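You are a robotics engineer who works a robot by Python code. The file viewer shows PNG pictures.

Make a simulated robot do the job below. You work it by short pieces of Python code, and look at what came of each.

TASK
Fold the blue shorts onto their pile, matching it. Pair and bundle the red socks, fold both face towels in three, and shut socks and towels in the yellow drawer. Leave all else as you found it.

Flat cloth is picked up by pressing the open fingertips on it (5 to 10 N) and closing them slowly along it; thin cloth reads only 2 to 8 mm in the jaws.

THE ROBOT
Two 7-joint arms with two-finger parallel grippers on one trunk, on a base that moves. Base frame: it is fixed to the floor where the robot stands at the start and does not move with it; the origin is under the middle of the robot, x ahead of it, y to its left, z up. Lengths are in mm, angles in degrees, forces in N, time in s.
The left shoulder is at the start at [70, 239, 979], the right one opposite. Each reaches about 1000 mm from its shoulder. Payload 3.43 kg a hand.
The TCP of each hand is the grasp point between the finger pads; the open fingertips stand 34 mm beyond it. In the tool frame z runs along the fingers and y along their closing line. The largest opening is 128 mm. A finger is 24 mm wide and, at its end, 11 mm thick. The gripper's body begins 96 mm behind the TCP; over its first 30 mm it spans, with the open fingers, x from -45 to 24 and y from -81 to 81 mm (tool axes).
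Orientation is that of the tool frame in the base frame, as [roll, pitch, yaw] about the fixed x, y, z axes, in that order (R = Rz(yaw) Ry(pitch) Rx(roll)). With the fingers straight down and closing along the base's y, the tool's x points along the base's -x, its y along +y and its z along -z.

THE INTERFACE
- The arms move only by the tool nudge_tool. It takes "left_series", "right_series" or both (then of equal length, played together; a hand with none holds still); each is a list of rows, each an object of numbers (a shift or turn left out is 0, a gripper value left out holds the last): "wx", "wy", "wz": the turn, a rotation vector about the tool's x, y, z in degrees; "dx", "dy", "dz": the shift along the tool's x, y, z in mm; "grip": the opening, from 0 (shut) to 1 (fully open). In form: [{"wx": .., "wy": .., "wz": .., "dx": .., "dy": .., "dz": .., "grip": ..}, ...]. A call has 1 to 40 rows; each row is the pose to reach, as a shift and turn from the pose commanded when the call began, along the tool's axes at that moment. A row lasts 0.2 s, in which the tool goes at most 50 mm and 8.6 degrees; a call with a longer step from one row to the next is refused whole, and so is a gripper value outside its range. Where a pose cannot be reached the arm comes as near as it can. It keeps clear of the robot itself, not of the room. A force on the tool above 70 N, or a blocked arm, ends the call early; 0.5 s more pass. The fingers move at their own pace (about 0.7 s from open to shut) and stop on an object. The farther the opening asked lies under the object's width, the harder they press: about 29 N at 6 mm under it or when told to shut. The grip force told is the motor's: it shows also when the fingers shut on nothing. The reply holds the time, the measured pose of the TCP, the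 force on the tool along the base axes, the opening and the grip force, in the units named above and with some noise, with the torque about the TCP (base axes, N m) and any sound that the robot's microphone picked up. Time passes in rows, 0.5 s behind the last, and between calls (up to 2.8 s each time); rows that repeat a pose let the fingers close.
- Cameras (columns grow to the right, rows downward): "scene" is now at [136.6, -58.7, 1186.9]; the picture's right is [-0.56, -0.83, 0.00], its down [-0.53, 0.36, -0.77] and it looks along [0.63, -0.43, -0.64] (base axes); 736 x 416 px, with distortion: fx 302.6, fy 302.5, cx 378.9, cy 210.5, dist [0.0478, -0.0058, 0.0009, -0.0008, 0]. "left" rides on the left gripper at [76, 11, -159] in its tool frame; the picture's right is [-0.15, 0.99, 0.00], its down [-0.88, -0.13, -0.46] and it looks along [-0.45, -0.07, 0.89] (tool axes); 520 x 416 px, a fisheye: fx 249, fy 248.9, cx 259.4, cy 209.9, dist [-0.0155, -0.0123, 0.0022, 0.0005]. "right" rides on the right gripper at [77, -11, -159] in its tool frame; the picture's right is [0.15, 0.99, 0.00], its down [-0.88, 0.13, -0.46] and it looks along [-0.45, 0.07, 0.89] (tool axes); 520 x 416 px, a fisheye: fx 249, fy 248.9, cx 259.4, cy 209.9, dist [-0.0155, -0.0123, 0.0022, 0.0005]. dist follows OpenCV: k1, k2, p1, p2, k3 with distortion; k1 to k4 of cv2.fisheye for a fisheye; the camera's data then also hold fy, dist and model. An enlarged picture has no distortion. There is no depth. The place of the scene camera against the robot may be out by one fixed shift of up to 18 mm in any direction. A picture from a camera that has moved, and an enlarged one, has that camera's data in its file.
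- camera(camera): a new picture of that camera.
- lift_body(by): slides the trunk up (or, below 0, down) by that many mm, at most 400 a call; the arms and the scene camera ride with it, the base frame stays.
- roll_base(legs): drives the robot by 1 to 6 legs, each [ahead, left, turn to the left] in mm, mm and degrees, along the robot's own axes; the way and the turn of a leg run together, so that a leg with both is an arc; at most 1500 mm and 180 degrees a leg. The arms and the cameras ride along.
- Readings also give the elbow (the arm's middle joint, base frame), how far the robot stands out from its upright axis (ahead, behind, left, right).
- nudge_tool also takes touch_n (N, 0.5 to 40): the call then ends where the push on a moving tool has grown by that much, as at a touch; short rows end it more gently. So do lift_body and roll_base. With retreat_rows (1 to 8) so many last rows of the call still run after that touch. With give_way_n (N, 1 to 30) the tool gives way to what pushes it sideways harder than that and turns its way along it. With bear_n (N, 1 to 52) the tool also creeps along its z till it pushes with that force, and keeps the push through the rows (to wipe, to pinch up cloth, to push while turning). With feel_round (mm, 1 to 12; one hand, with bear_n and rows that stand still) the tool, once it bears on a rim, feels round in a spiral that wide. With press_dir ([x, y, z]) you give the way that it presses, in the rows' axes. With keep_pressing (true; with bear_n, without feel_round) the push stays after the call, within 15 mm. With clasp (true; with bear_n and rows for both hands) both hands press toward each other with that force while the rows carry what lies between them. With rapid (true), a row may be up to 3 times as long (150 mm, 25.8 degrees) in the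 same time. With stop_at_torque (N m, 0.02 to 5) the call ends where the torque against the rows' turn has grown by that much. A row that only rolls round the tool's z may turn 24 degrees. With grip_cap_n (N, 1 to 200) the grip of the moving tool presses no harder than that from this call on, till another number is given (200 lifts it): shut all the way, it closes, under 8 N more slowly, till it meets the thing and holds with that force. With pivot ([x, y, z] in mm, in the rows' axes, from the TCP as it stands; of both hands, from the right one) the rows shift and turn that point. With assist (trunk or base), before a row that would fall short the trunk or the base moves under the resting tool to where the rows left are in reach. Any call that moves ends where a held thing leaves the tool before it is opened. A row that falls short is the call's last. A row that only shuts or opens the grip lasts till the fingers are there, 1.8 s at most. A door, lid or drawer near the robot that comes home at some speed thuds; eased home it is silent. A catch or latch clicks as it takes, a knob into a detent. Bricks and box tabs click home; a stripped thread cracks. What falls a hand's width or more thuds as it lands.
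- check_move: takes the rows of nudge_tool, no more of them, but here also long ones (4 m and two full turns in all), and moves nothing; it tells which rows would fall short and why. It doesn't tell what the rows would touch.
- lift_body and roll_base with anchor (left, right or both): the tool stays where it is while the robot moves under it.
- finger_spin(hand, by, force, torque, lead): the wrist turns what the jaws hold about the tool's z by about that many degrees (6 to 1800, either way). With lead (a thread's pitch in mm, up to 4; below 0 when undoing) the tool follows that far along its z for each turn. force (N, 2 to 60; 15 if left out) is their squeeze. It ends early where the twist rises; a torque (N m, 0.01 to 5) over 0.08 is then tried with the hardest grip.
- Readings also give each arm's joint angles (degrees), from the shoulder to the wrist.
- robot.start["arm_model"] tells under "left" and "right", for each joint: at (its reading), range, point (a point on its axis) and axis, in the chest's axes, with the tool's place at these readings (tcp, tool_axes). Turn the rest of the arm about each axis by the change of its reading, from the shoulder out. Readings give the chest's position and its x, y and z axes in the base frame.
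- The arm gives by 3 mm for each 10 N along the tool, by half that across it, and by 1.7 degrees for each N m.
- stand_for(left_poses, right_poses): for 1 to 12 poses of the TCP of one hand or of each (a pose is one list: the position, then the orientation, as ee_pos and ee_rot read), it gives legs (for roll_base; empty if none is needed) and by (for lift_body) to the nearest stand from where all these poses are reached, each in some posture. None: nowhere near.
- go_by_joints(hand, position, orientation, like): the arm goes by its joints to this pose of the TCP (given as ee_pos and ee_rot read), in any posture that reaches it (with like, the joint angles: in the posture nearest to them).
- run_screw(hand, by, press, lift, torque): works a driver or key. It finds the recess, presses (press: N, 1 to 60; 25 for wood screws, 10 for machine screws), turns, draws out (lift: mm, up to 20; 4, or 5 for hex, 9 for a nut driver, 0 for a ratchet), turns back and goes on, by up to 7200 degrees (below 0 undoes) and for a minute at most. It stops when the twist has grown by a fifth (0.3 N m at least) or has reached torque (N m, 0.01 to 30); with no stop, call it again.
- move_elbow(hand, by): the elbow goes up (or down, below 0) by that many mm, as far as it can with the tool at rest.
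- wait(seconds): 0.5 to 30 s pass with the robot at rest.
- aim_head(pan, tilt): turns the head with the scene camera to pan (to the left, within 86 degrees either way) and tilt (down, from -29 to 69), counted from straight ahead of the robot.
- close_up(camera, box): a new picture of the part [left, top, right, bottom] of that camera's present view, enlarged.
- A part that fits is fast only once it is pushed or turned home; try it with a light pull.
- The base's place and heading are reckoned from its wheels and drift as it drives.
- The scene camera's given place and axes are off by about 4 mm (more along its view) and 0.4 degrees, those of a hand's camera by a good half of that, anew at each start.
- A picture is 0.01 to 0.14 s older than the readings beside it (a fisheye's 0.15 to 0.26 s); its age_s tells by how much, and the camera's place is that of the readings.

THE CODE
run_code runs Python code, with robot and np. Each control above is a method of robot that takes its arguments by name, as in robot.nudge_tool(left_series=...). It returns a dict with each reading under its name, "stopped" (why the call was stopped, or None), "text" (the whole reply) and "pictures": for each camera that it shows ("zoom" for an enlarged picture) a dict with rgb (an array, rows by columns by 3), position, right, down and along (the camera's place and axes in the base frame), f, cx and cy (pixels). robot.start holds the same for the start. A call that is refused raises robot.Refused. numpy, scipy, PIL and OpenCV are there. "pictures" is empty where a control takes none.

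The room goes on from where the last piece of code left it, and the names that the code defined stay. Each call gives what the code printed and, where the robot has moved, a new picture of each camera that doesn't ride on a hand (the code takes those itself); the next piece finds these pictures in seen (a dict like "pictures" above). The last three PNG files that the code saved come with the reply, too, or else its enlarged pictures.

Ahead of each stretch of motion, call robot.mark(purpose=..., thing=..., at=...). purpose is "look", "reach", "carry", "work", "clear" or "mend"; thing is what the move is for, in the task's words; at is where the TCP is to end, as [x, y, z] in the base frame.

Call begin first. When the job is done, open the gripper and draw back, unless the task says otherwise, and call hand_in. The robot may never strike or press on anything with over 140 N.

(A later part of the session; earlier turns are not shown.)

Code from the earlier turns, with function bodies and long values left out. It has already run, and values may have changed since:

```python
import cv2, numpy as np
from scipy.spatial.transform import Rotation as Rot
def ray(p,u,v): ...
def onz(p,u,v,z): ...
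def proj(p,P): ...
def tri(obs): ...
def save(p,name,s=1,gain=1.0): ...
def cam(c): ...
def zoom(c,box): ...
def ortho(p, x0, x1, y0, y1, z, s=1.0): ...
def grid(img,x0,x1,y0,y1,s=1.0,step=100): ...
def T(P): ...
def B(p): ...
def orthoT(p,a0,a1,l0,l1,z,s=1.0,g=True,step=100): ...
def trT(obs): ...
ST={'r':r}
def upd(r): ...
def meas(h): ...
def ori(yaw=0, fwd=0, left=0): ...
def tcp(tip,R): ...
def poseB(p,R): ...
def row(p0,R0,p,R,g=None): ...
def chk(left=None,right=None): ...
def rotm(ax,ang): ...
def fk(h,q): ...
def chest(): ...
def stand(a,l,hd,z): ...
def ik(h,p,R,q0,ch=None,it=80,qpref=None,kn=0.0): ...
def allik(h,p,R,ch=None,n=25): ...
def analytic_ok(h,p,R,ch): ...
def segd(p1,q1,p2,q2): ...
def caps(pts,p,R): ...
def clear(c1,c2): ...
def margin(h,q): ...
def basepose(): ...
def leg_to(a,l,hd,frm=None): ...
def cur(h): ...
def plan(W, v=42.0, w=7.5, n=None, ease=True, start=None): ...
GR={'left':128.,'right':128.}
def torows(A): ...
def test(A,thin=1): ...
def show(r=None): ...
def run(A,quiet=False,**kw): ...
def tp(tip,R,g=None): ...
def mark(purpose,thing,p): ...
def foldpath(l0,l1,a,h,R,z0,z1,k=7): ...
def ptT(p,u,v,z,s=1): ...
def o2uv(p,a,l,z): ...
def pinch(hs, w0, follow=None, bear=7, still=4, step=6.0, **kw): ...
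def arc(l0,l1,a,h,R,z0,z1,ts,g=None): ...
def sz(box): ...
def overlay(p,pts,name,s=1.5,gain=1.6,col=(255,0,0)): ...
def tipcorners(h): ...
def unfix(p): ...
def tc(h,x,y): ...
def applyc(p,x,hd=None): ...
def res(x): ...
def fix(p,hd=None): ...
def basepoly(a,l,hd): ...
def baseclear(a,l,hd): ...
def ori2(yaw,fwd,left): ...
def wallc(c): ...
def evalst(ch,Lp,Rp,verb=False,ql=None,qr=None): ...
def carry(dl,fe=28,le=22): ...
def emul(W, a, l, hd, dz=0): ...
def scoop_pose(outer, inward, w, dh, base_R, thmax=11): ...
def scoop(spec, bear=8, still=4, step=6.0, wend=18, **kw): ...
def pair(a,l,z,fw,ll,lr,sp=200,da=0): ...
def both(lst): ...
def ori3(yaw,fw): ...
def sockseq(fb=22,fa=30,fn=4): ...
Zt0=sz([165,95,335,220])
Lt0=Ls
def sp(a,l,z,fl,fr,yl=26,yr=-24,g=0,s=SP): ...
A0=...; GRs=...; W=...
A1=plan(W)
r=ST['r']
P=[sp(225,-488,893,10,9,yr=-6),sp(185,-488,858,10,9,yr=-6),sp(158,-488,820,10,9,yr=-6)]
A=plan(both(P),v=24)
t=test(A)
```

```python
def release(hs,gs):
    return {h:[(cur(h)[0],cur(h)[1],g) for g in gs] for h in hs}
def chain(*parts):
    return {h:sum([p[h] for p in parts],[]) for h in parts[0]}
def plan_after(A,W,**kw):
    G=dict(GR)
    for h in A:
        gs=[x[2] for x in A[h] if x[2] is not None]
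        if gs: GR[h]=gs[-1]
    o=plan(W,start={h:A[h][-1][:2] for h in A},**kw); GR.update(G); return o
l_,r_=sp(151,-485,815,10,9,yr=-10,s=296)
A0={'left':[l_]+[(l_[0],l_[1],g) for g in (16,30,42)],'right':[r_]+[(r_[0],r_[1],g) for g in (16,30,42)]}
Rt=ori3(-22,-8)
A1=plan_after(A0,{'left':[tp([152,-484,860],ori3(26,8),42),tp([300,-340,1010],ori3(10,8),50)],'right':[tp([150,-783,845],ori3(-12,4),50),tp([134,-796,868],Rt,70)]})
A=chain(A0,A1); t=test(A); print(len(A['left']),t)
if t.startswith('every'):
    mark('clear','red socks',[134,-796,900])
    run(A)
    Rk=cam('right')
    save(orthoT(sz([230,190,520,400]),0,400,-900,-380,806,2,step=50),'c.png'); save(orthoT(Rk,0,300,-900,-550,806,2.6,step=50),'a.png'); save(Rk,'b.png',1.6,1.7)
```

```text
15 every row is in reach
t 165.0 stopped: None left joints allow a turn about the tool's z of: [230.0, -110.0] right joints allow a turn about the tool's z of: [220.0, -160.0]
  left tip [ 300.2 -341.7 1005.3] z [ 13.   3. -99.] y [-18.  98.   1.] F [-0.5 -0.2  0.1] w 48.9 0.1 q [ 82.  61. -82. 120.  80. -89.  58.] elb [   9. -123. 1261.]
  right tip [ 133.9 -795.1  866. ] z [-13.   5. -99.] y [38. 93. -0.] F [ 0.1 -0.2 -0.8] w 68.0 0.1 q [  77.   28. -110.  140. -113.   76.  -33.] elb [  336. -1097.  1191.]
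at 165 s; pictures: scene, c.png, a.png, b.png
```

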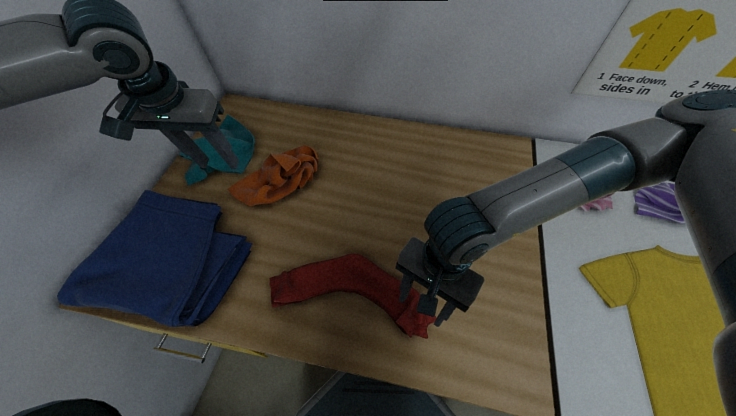

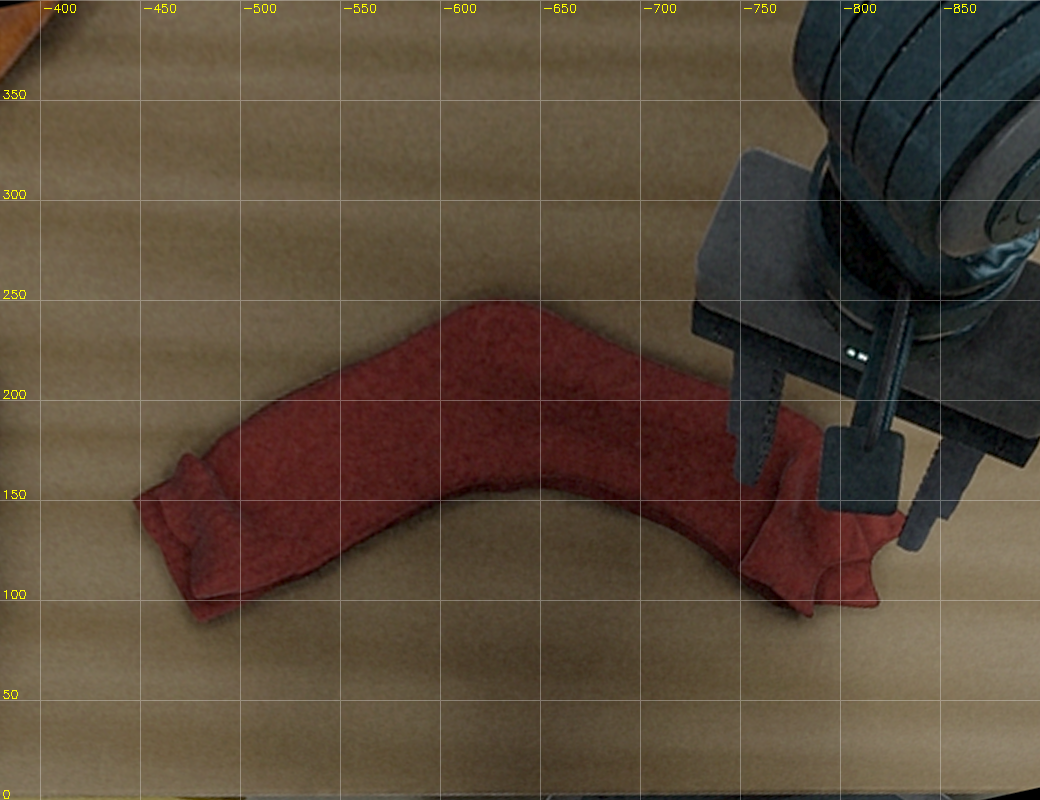

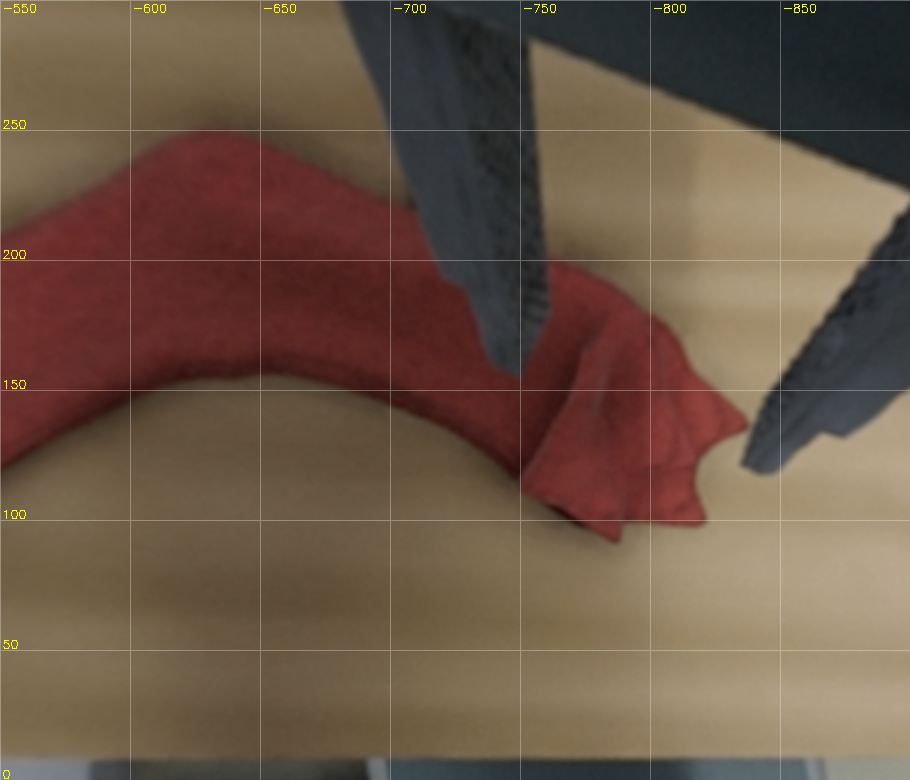

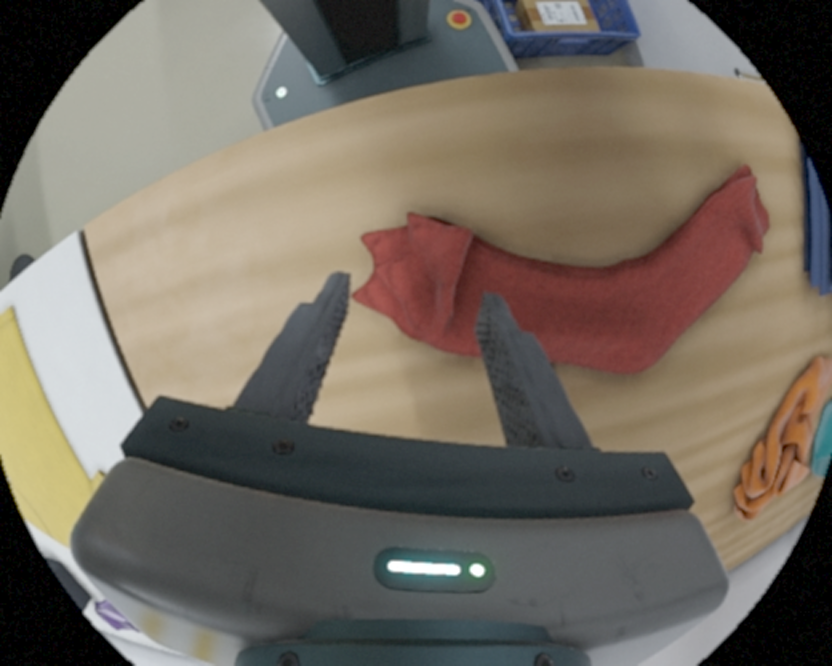

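```python
def dirv(yaw): return np.array([-np.sin(np.radians(yaw)),np.cos(np.radians(yaw)),0])
Rb=ori3(-24,-6); inw=dirv(-24); print(inw)
p,R=scoop_pose([119,-836,805],inw,92,3,Rb)
A=plan({'right':[(p+[0,0,25],R,92),(p,R,92)]},v=24); t=test(A); print(t)
mark('reach','red socks',p)
run(A,quiet=True)
mark('work','red socks',[156,-752,836])
scoop({'right':(inw,92,3,Rb)},bear=8,still=3,step=8,wend=16)
save(zoom('right',[150,90,370,266]),'a.png',1.3,1.7); save(sz([230,190,520,400]),'b.png',1.5,1.8)
```

```text
[0.4 0.9 0. ]
every row is in reach
t 170.0 stopped: None right joints allow a turn about the tool's z of: [250.0, -170.0]
  left tip [ 300.  -342.4 1005.3] z [ 13.   3. -99.] y [-18.  98.   1.] F [-0.5 -0.4  0.4] w 48.9 0.1 q [ 82.  61. -82. 120.  80. -89.  58.] elb [  10. -125. 1261.]
  right tip [ 152.7 -758.4  803.7] z [ -2.  20. -98.] y [40. 90. 18.] F [-1.8 -4.6  6.1] w 8.6 18.5 q [  68.   29. -112.  135. -133.   72.  -32.] elb [  315. -1107.  1134.]
at 170 s; pictures: scene, a.png, b.png
```

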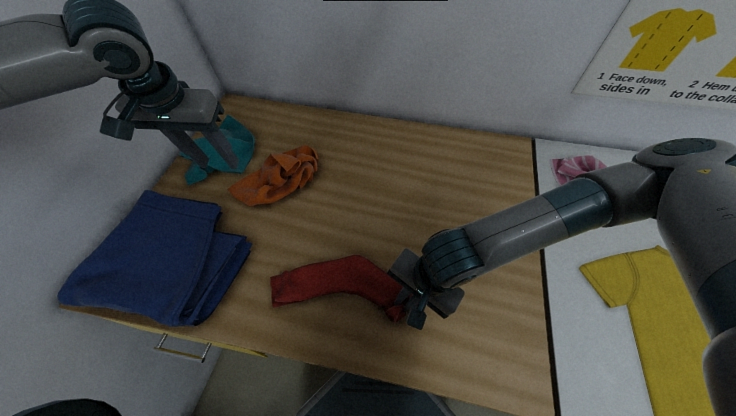

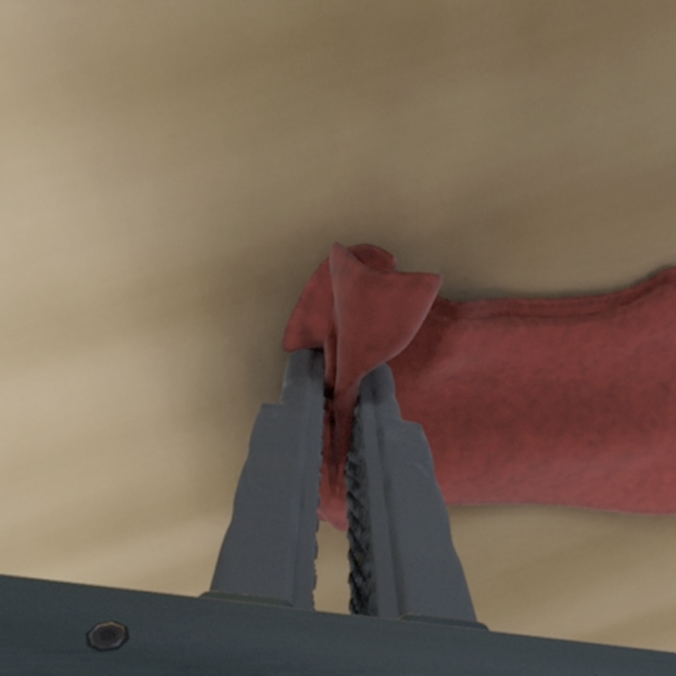

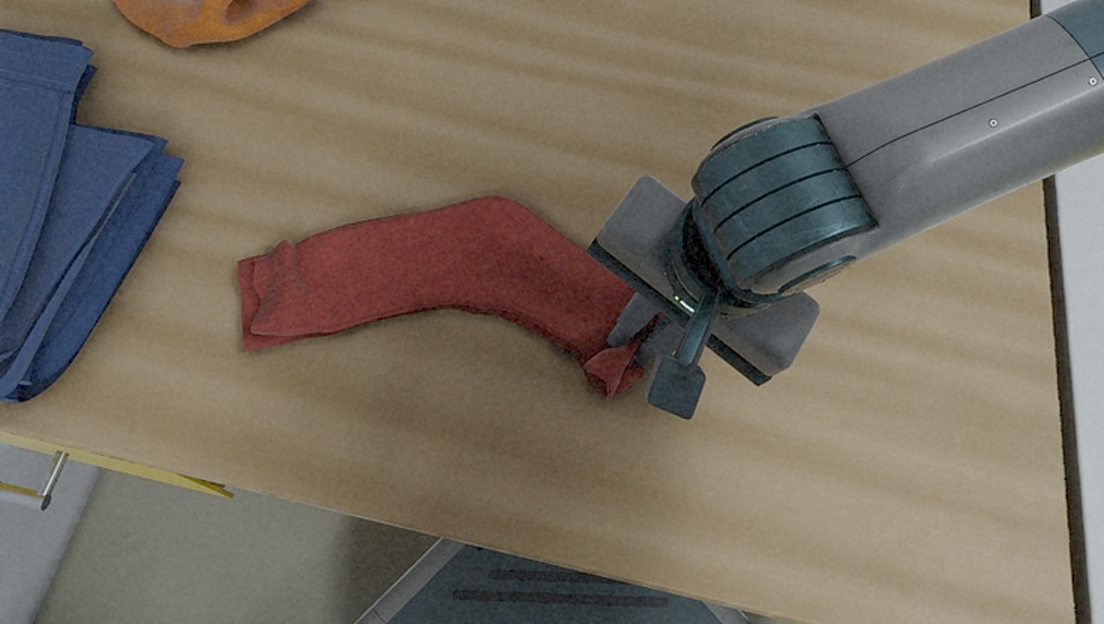

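```python
def oriy(yaw,fw,lf): return Rot.from_euler('z',yaw,degrees=True).as_matrix()@ori(0,fw,lf)
W={'right':[tp([158,-745,845],oriy(-20,-6,10),0),tp([170,-700,888],oriy(-10,-6,6),0),tp([176,-640,897],oriy(3,-6,2),0),tp([172,-585,868],oriy(14,-6,0),0),tp([168,-562,822],oriy(18,-6,0),0)]}
A=plan(W,v=28); t=test(A); print(len(A['right']),t)
if t.startswith('every'):
    mark('work','red socks',[168,-562,856])
    run(A)
    save(cam('right'),'a.png',1.8,1.7); save(orthoT(sz([230,190,520,400]),0,400,-900,-380,806,2,step=50),'b.png'); save(cam('left'),'c.png',1.6,1.7)
```

```text
13 every row is in reach
t 173.4 stopped: None right joints allow a turn about the tool's z of: [270.0, -90.0]
  left tip [ 300.1 -341.9 1005.2] z [ 13.   3. -99.] y [-18.  98.   1.] F [-0.1 -0.5  0. ] w 48.9 0.1 q [ 82.  61. -82. 120.  80. -89.  58.] elb [  11. -125. 1261.]
  right tip [ 169.  -560.2  821.8] z [ -10.   -2. -100.] y [-31.  95.   1.] F [-0.3 -0.5  0. ] w 8.4 17.2 q [  78.   -5. -109.  101. -100.   73.  -79.] elb [ 325. -852. 1189.]
at 173 s; pictures: scene, a.png, b.png, c.png
```

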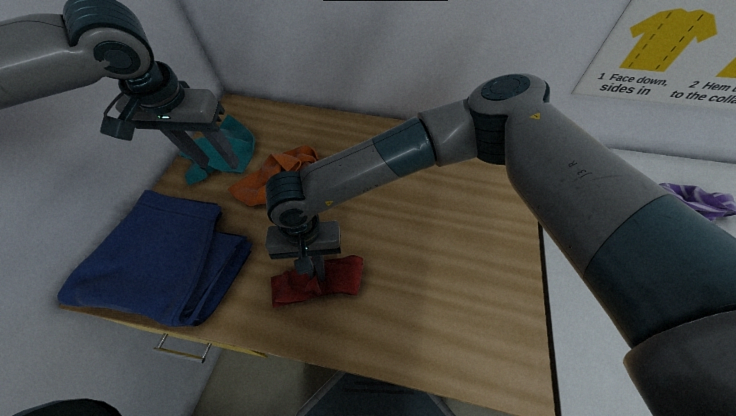

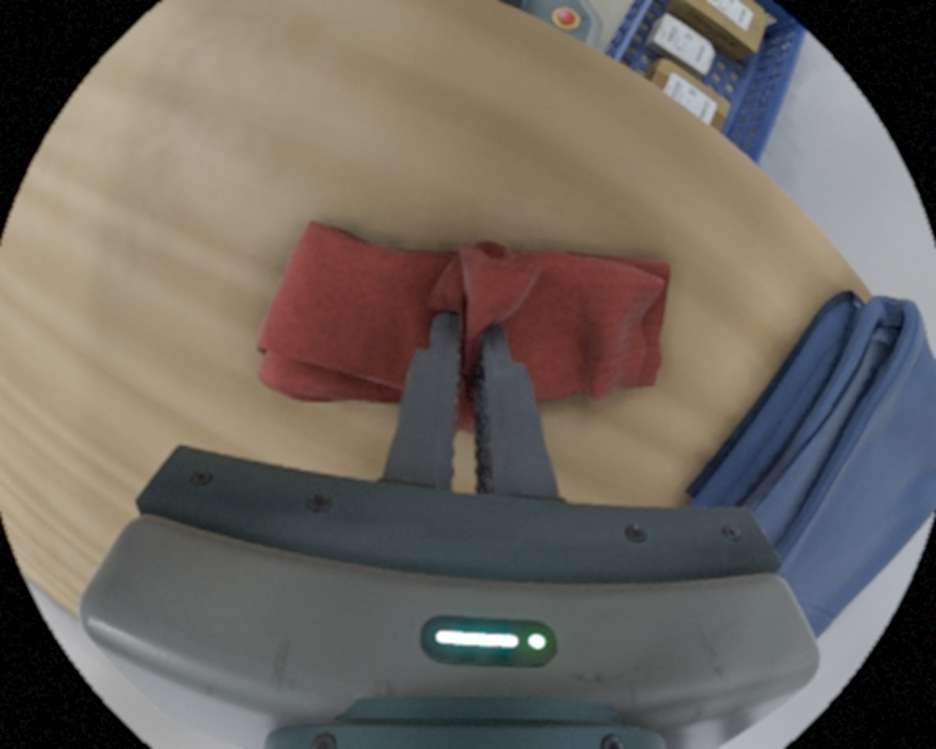

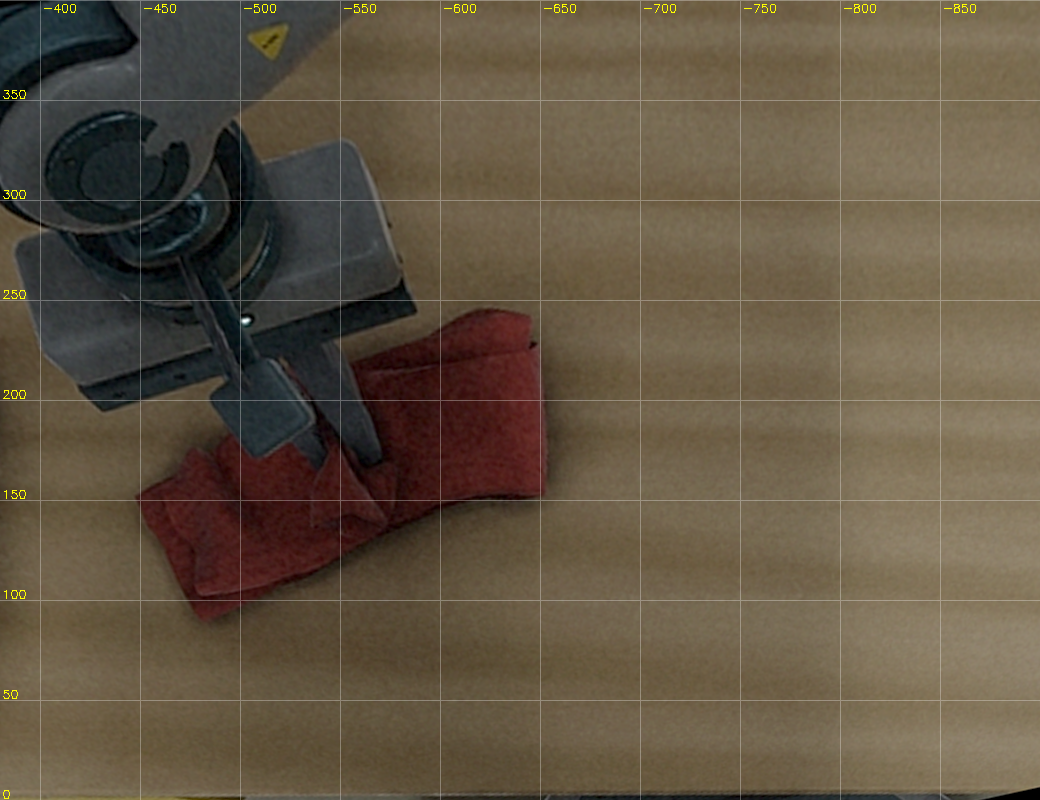

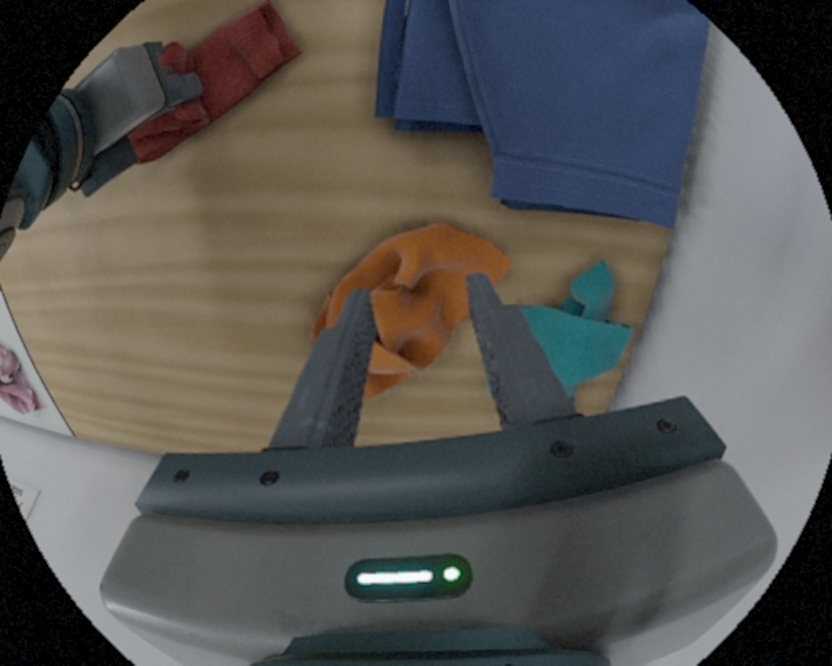

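```python
Rb=ori3(24,-4); inw=-dirv(24); print(inw)
p,R=scoop_pose([118,-458,805.5],inw,54,3,Rb)
pc,Rc=cur('right')
A0={'right':[(pc+[0,0,-4],Rc,0),(pc+[0,0,-4],Rc,20),(pc+[0,0,-4],Rc,32)]}
A1=plan_after(A0,{'right':[tp([167,-558,862],oriy(18,-6,0),34),tp([138,-500,862],oriy(23,-4,-2),54),(p+[0,0,28],R,54)]},v=30)
A=chain(A0,A1)
q,Rq=scoop_pose(np.array([118,-458,801])+inw*38,inw,16,3,Rb)
t=test({'right':A['right']+[(p,R,None),(q,Rq,None),tp([160,-550,880],oriy(22,-4,-5)),tp([184,-600,835],oriy(18,-4,0))]}); print(len(A['right']),t)
if t.startswith('every'):
    mark('reach','red socks',p)
    run(A)
    Rk=cam('right'); save(Rk,'a.png',1.8,1.7); save(orthoT(Rk,50,300,-720,-400,808,3,step=25),'b.png')
```

```text
[ 0.4 -0.9 -0. ]
10 every row is in reach
t 185.5 stopped: None right joints allow a turn about the tool's z of: [260.0, -80.0]
  left tip [ 300.2 -341.8 1005.1] z [ 13.   3. -99.] y [-18.  98.   1.] F [-0.2 -0.2  0. ] w 48.9 0.0 q [ 82.  61. -82. 120.  80. -89.  58.] elb [  11. -125. 1261.]
  right tip [ 129.4 -480.9  835.8] z [  -4.   -7. -100.] y [-40.  91.  -5.] F [-0.7 -0.1  0.4] w 54.2 0.0 q [  78.  -19. -109.   89.  -98.   78.  -83.] elb [ 280. -758. 1199.]
at 185 s; pictures: scene, a.png, b.png
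```

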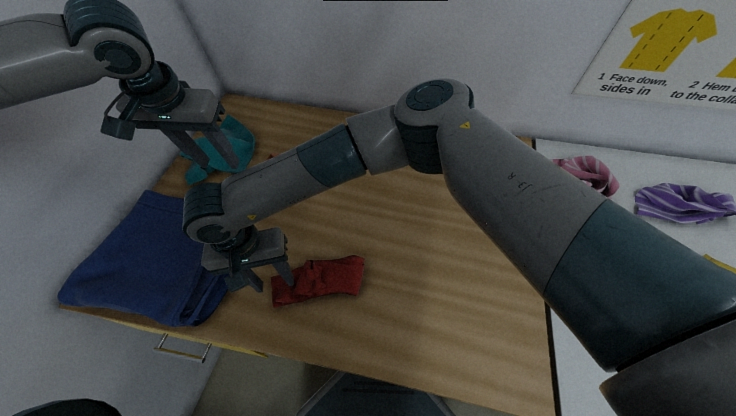

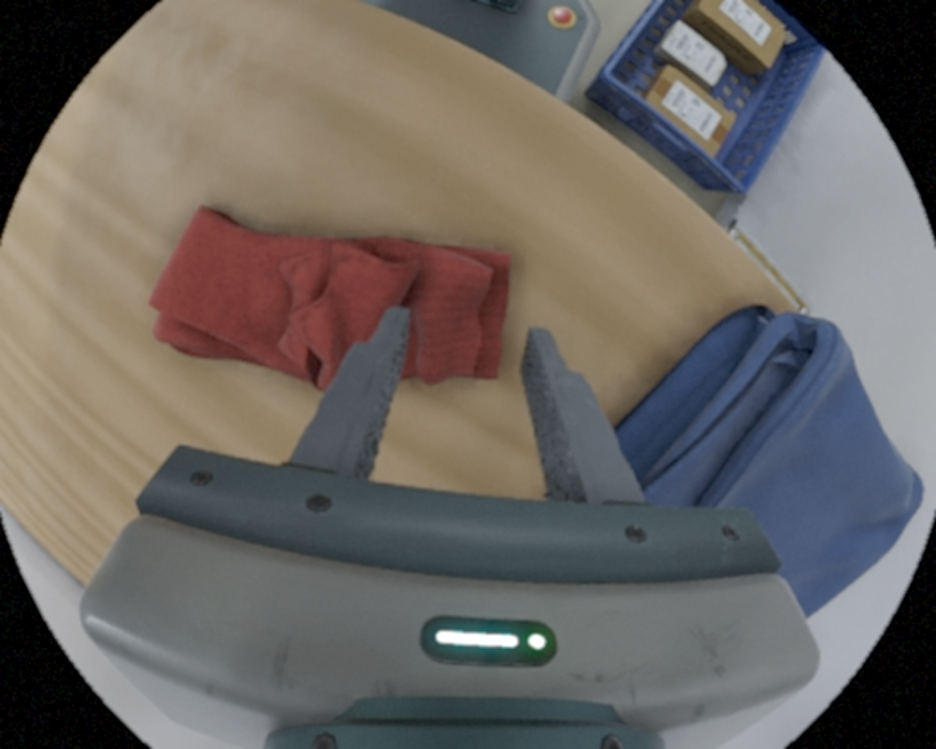

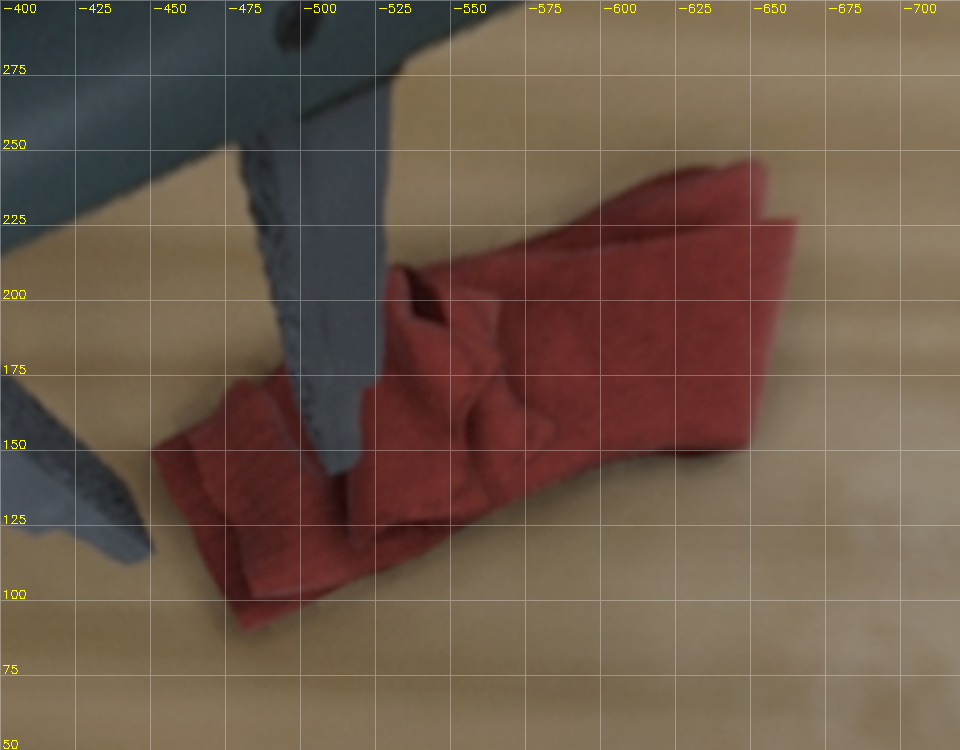

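```python
run(plan({'right':[(p,R,54)]},v=20),quiet=True)
mark('work','red socks',[184,-612,866])
scoop({'right':(inw,54,3,Rb)},bear=8,still=3,step=8,wend=14)
save(zoom('right',[150,90,370,266]),'a.png',1.3,1.7)
if ST['r']['right_gripper_width']>2:
    W={'right':[tp([143,-512,840],oriy(23,-4,-10),0),tp([158,-545,866],oriy(21,-4,-6),0),tp([175,-588,862],oriy(18,-4,0),0),tp([184,-614,834],oriy(14,-4,8),0)]}
    A=plan(W,v=22); t=test(A); print(len(A['right']),t)
    if t.startswith('every'):
        run(A); Rk=cam('right'); save(zoom('right',[130,70,390,278]),'b.png',1.3,1.7); save(sz([260,220,420,340]),'c.png',1.5,1.9)
```

```text
t 189.2 stopped: None right joints allow a turn about the tool's z of: [260.0, -80.0]
  left tip [ 299.8 -341.8 1005.2] z [ 13.   3. -99.] y [-18.  98.   1.] F [-0.2 -0.2  0.5] w 48.9 0.1 q [ 82.  61. -82. 120.  80. -89.  58.] elb [  11. -125. 1261.]
  right tip [ 137.6 -500.   803.5] z [  2. -19. -98.] y [-40.  90. -18.] F [-1.5  1.6  7.6] w 6.9 16.5 q [  76.  -22. -113.   84.  -97.   81.  -84.] elb [ 265. -740. 1186.]
11 every row is in reach
t 191.9 stopped: None right joints allow a turn about the tool's z of: [270.0, -100.0]
  left tip [ 299.9 -341.6 1005.1] z [ 13.   3. -99.] y [-18.  98.   0.] F [-0.5  0.   0. ] w 48.9 0.1 q [ 82.  61. -82. 120.  80. -89.  58.] elb [  10. -125. 1262.]
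  right tip [ 184.9 -614.6  831.5] z [-10.  11. -99.] y [-24.  96.  14.] F [-0.1  0.   1. ] w 6.7 15.4 q [  75.    9. -106.  114. -110.   72.  -76.] elb [ 342. -951. 1168.]
at 192 s; pictures: scene, a.png, b.png, c.png
```

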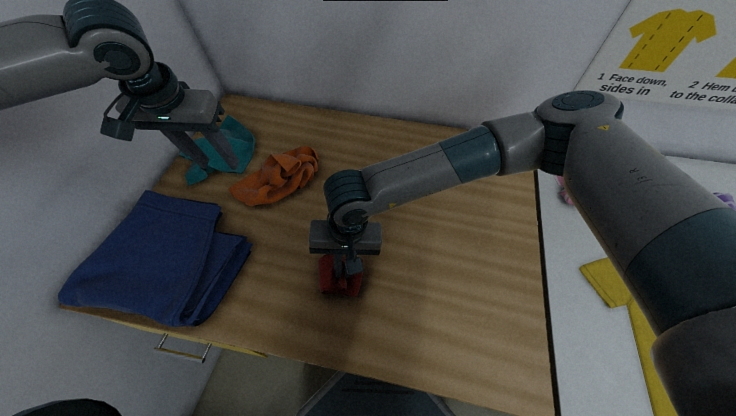

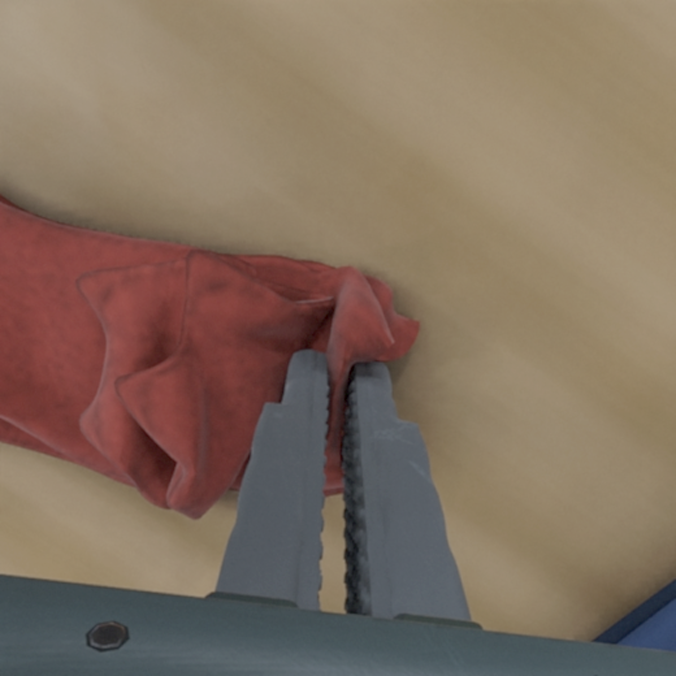

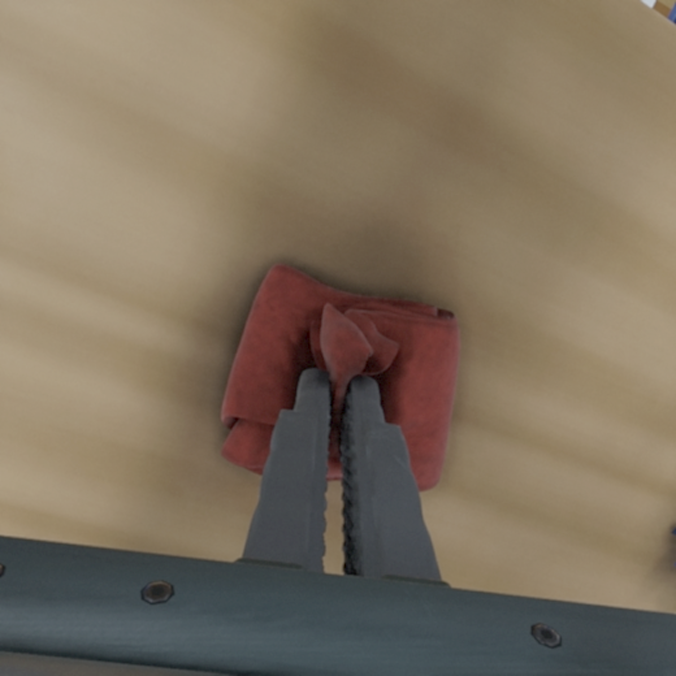

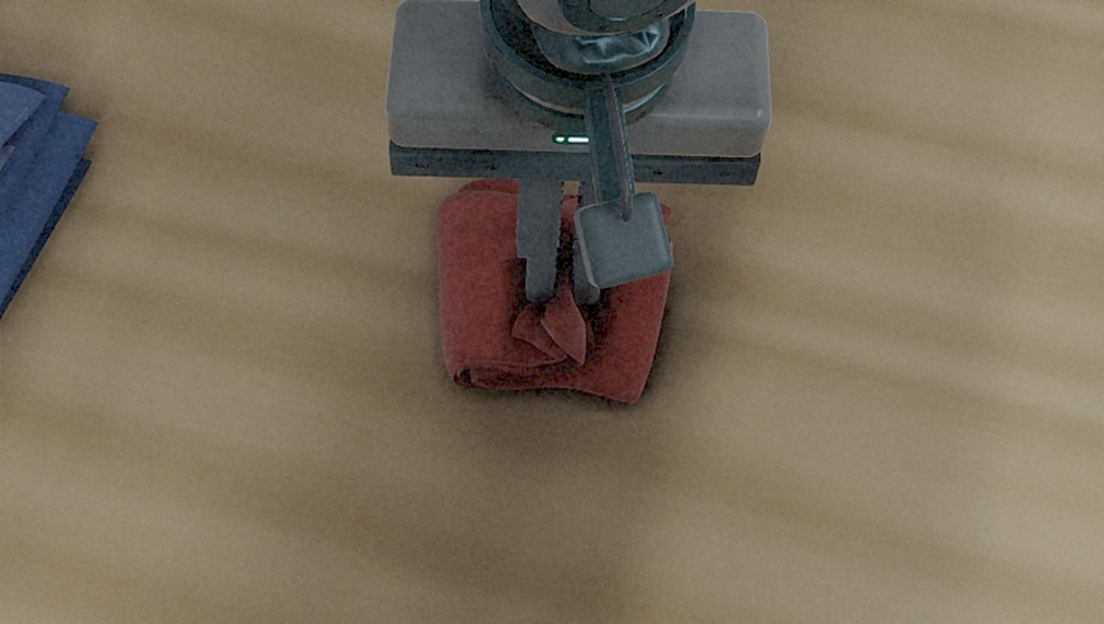

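```python
Re=oriy(12,-4,16)
A0={'right':[tp([185,-621,829],oriy(13,-4,12),0),tp([186,-626,825],Re,0),tp([186,-626,825],Re,16),tp([186,-628,825],Re,26)]}
A1=plan_after(A0,{'right':[tp([190,-655,838],Re,28),tp([230,-720,920],oriy(8,0,10),36),tp([340,-860,1040],oriy(0,10,10),50)]})
A=chain(A0,A1); t=test(A); print(t)
if t.startswith('every'):
    mark('clear','red socks',[340,-860,1074]); run(A)
    save(sz([290,230,400,320]),'a.png',1.3,1.9)
    save(Zt0,'b.png',1.7,1.7)
    save(Lt0['rgb'][0:170,300:500],'c.png',5.5,1.5)
```

```text
every row is in reach
t 195.4 stopped: None right joints allow a turn about the tool's z of: [260.0, -80.0]
  left tip [ 300.2 -342.5 1005.3] z [ 13.   3. -99.] y [-18.  98.   1.] F [ 0.1 -0.3  0.1] w 48.9 0.0 q [ 82.  61. -82. 120.  80. -88.  58.] elb [   9. -124. 1262.]
  right tip [ 342.  -861.1 1037.7] z [ 17.  17. -97.] y [-2. 98. 17.] F [ 0.7 -0.7 -0.3] w 47.7 0.1 q [ 97.  51. -96. 134. -99.  77. -86.] elb [  276. -1247.  1323.]
at 195 s; pictures: scene, a.png, b.png, c.png
```

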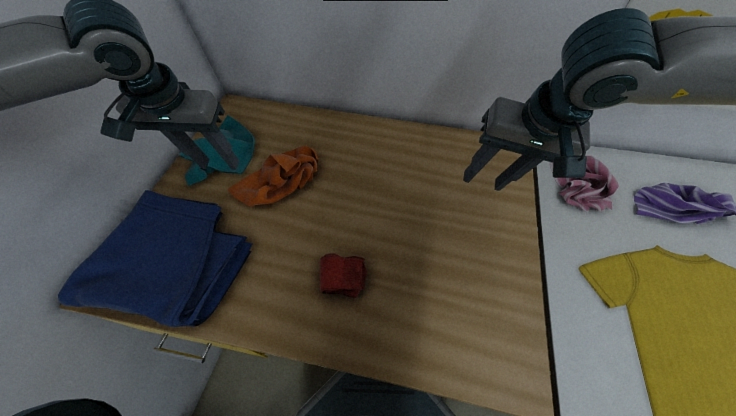

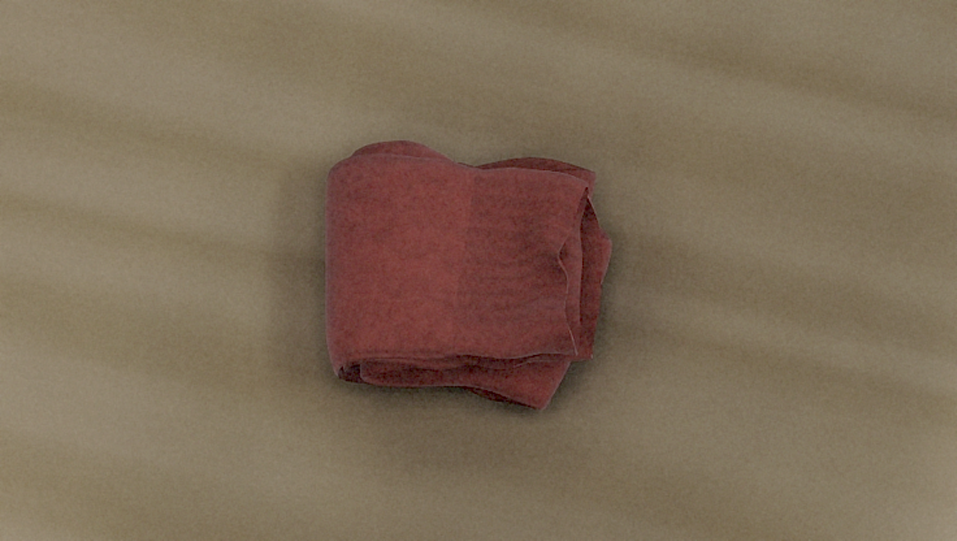

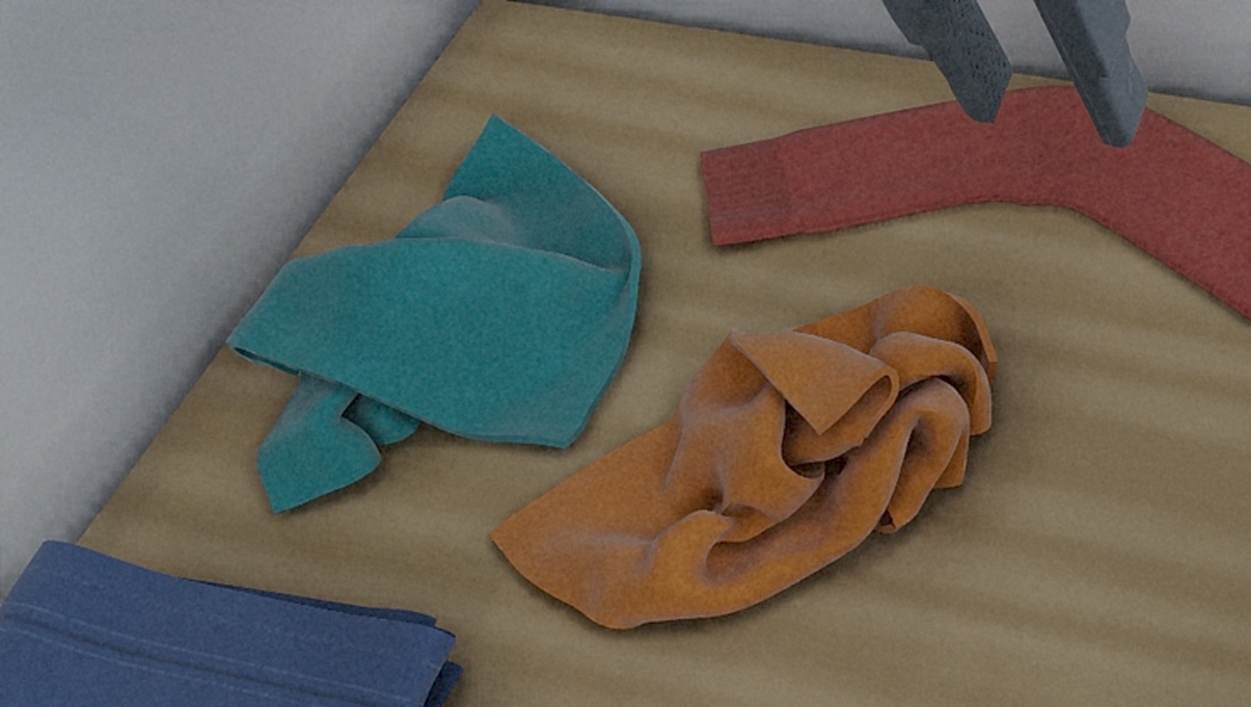

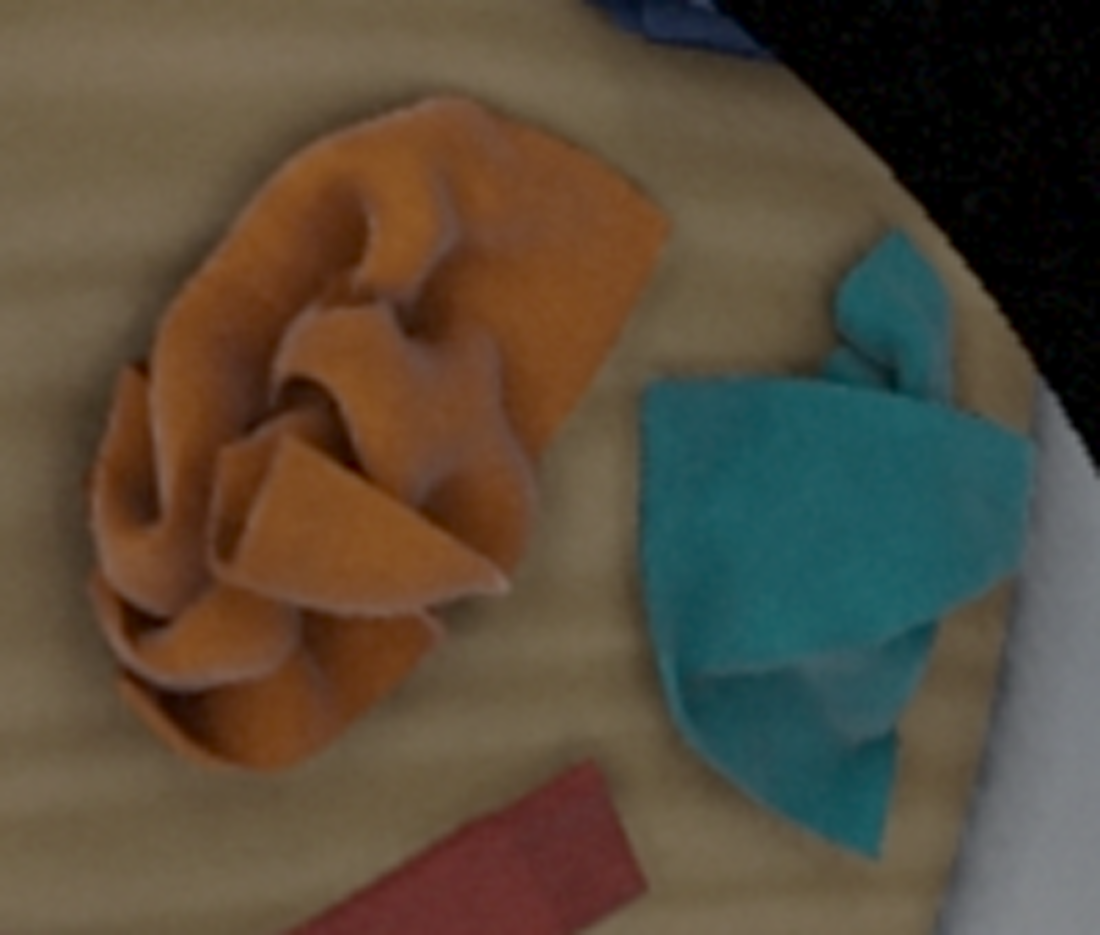

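```python
Zo=sz([222,135,330,215]); save(Zo,'a.png',2,1.7)
Lo=zoom('left',[180,125,335,260]); save(Lo,'b.png',1.8,1.6)
Rfull=cam('right'); print(proj(Rfull,B([[370,-225,805],[590,-380,820],[470,-440,810]])))
c=proj(Rfull,B([470,-340,825]))[0]; Ro=zoom('right',[c[0]-45,c[1]-45,min(519,c[0]+45),c[1]+45]); save(Ro,'c.png',1.8,1.6)
```

```text
[[459.3 169.3]
 [398.8 230.5]
 [401.4 192.3]]
at 195 s; pictures: a.png, b.png, c.png
```

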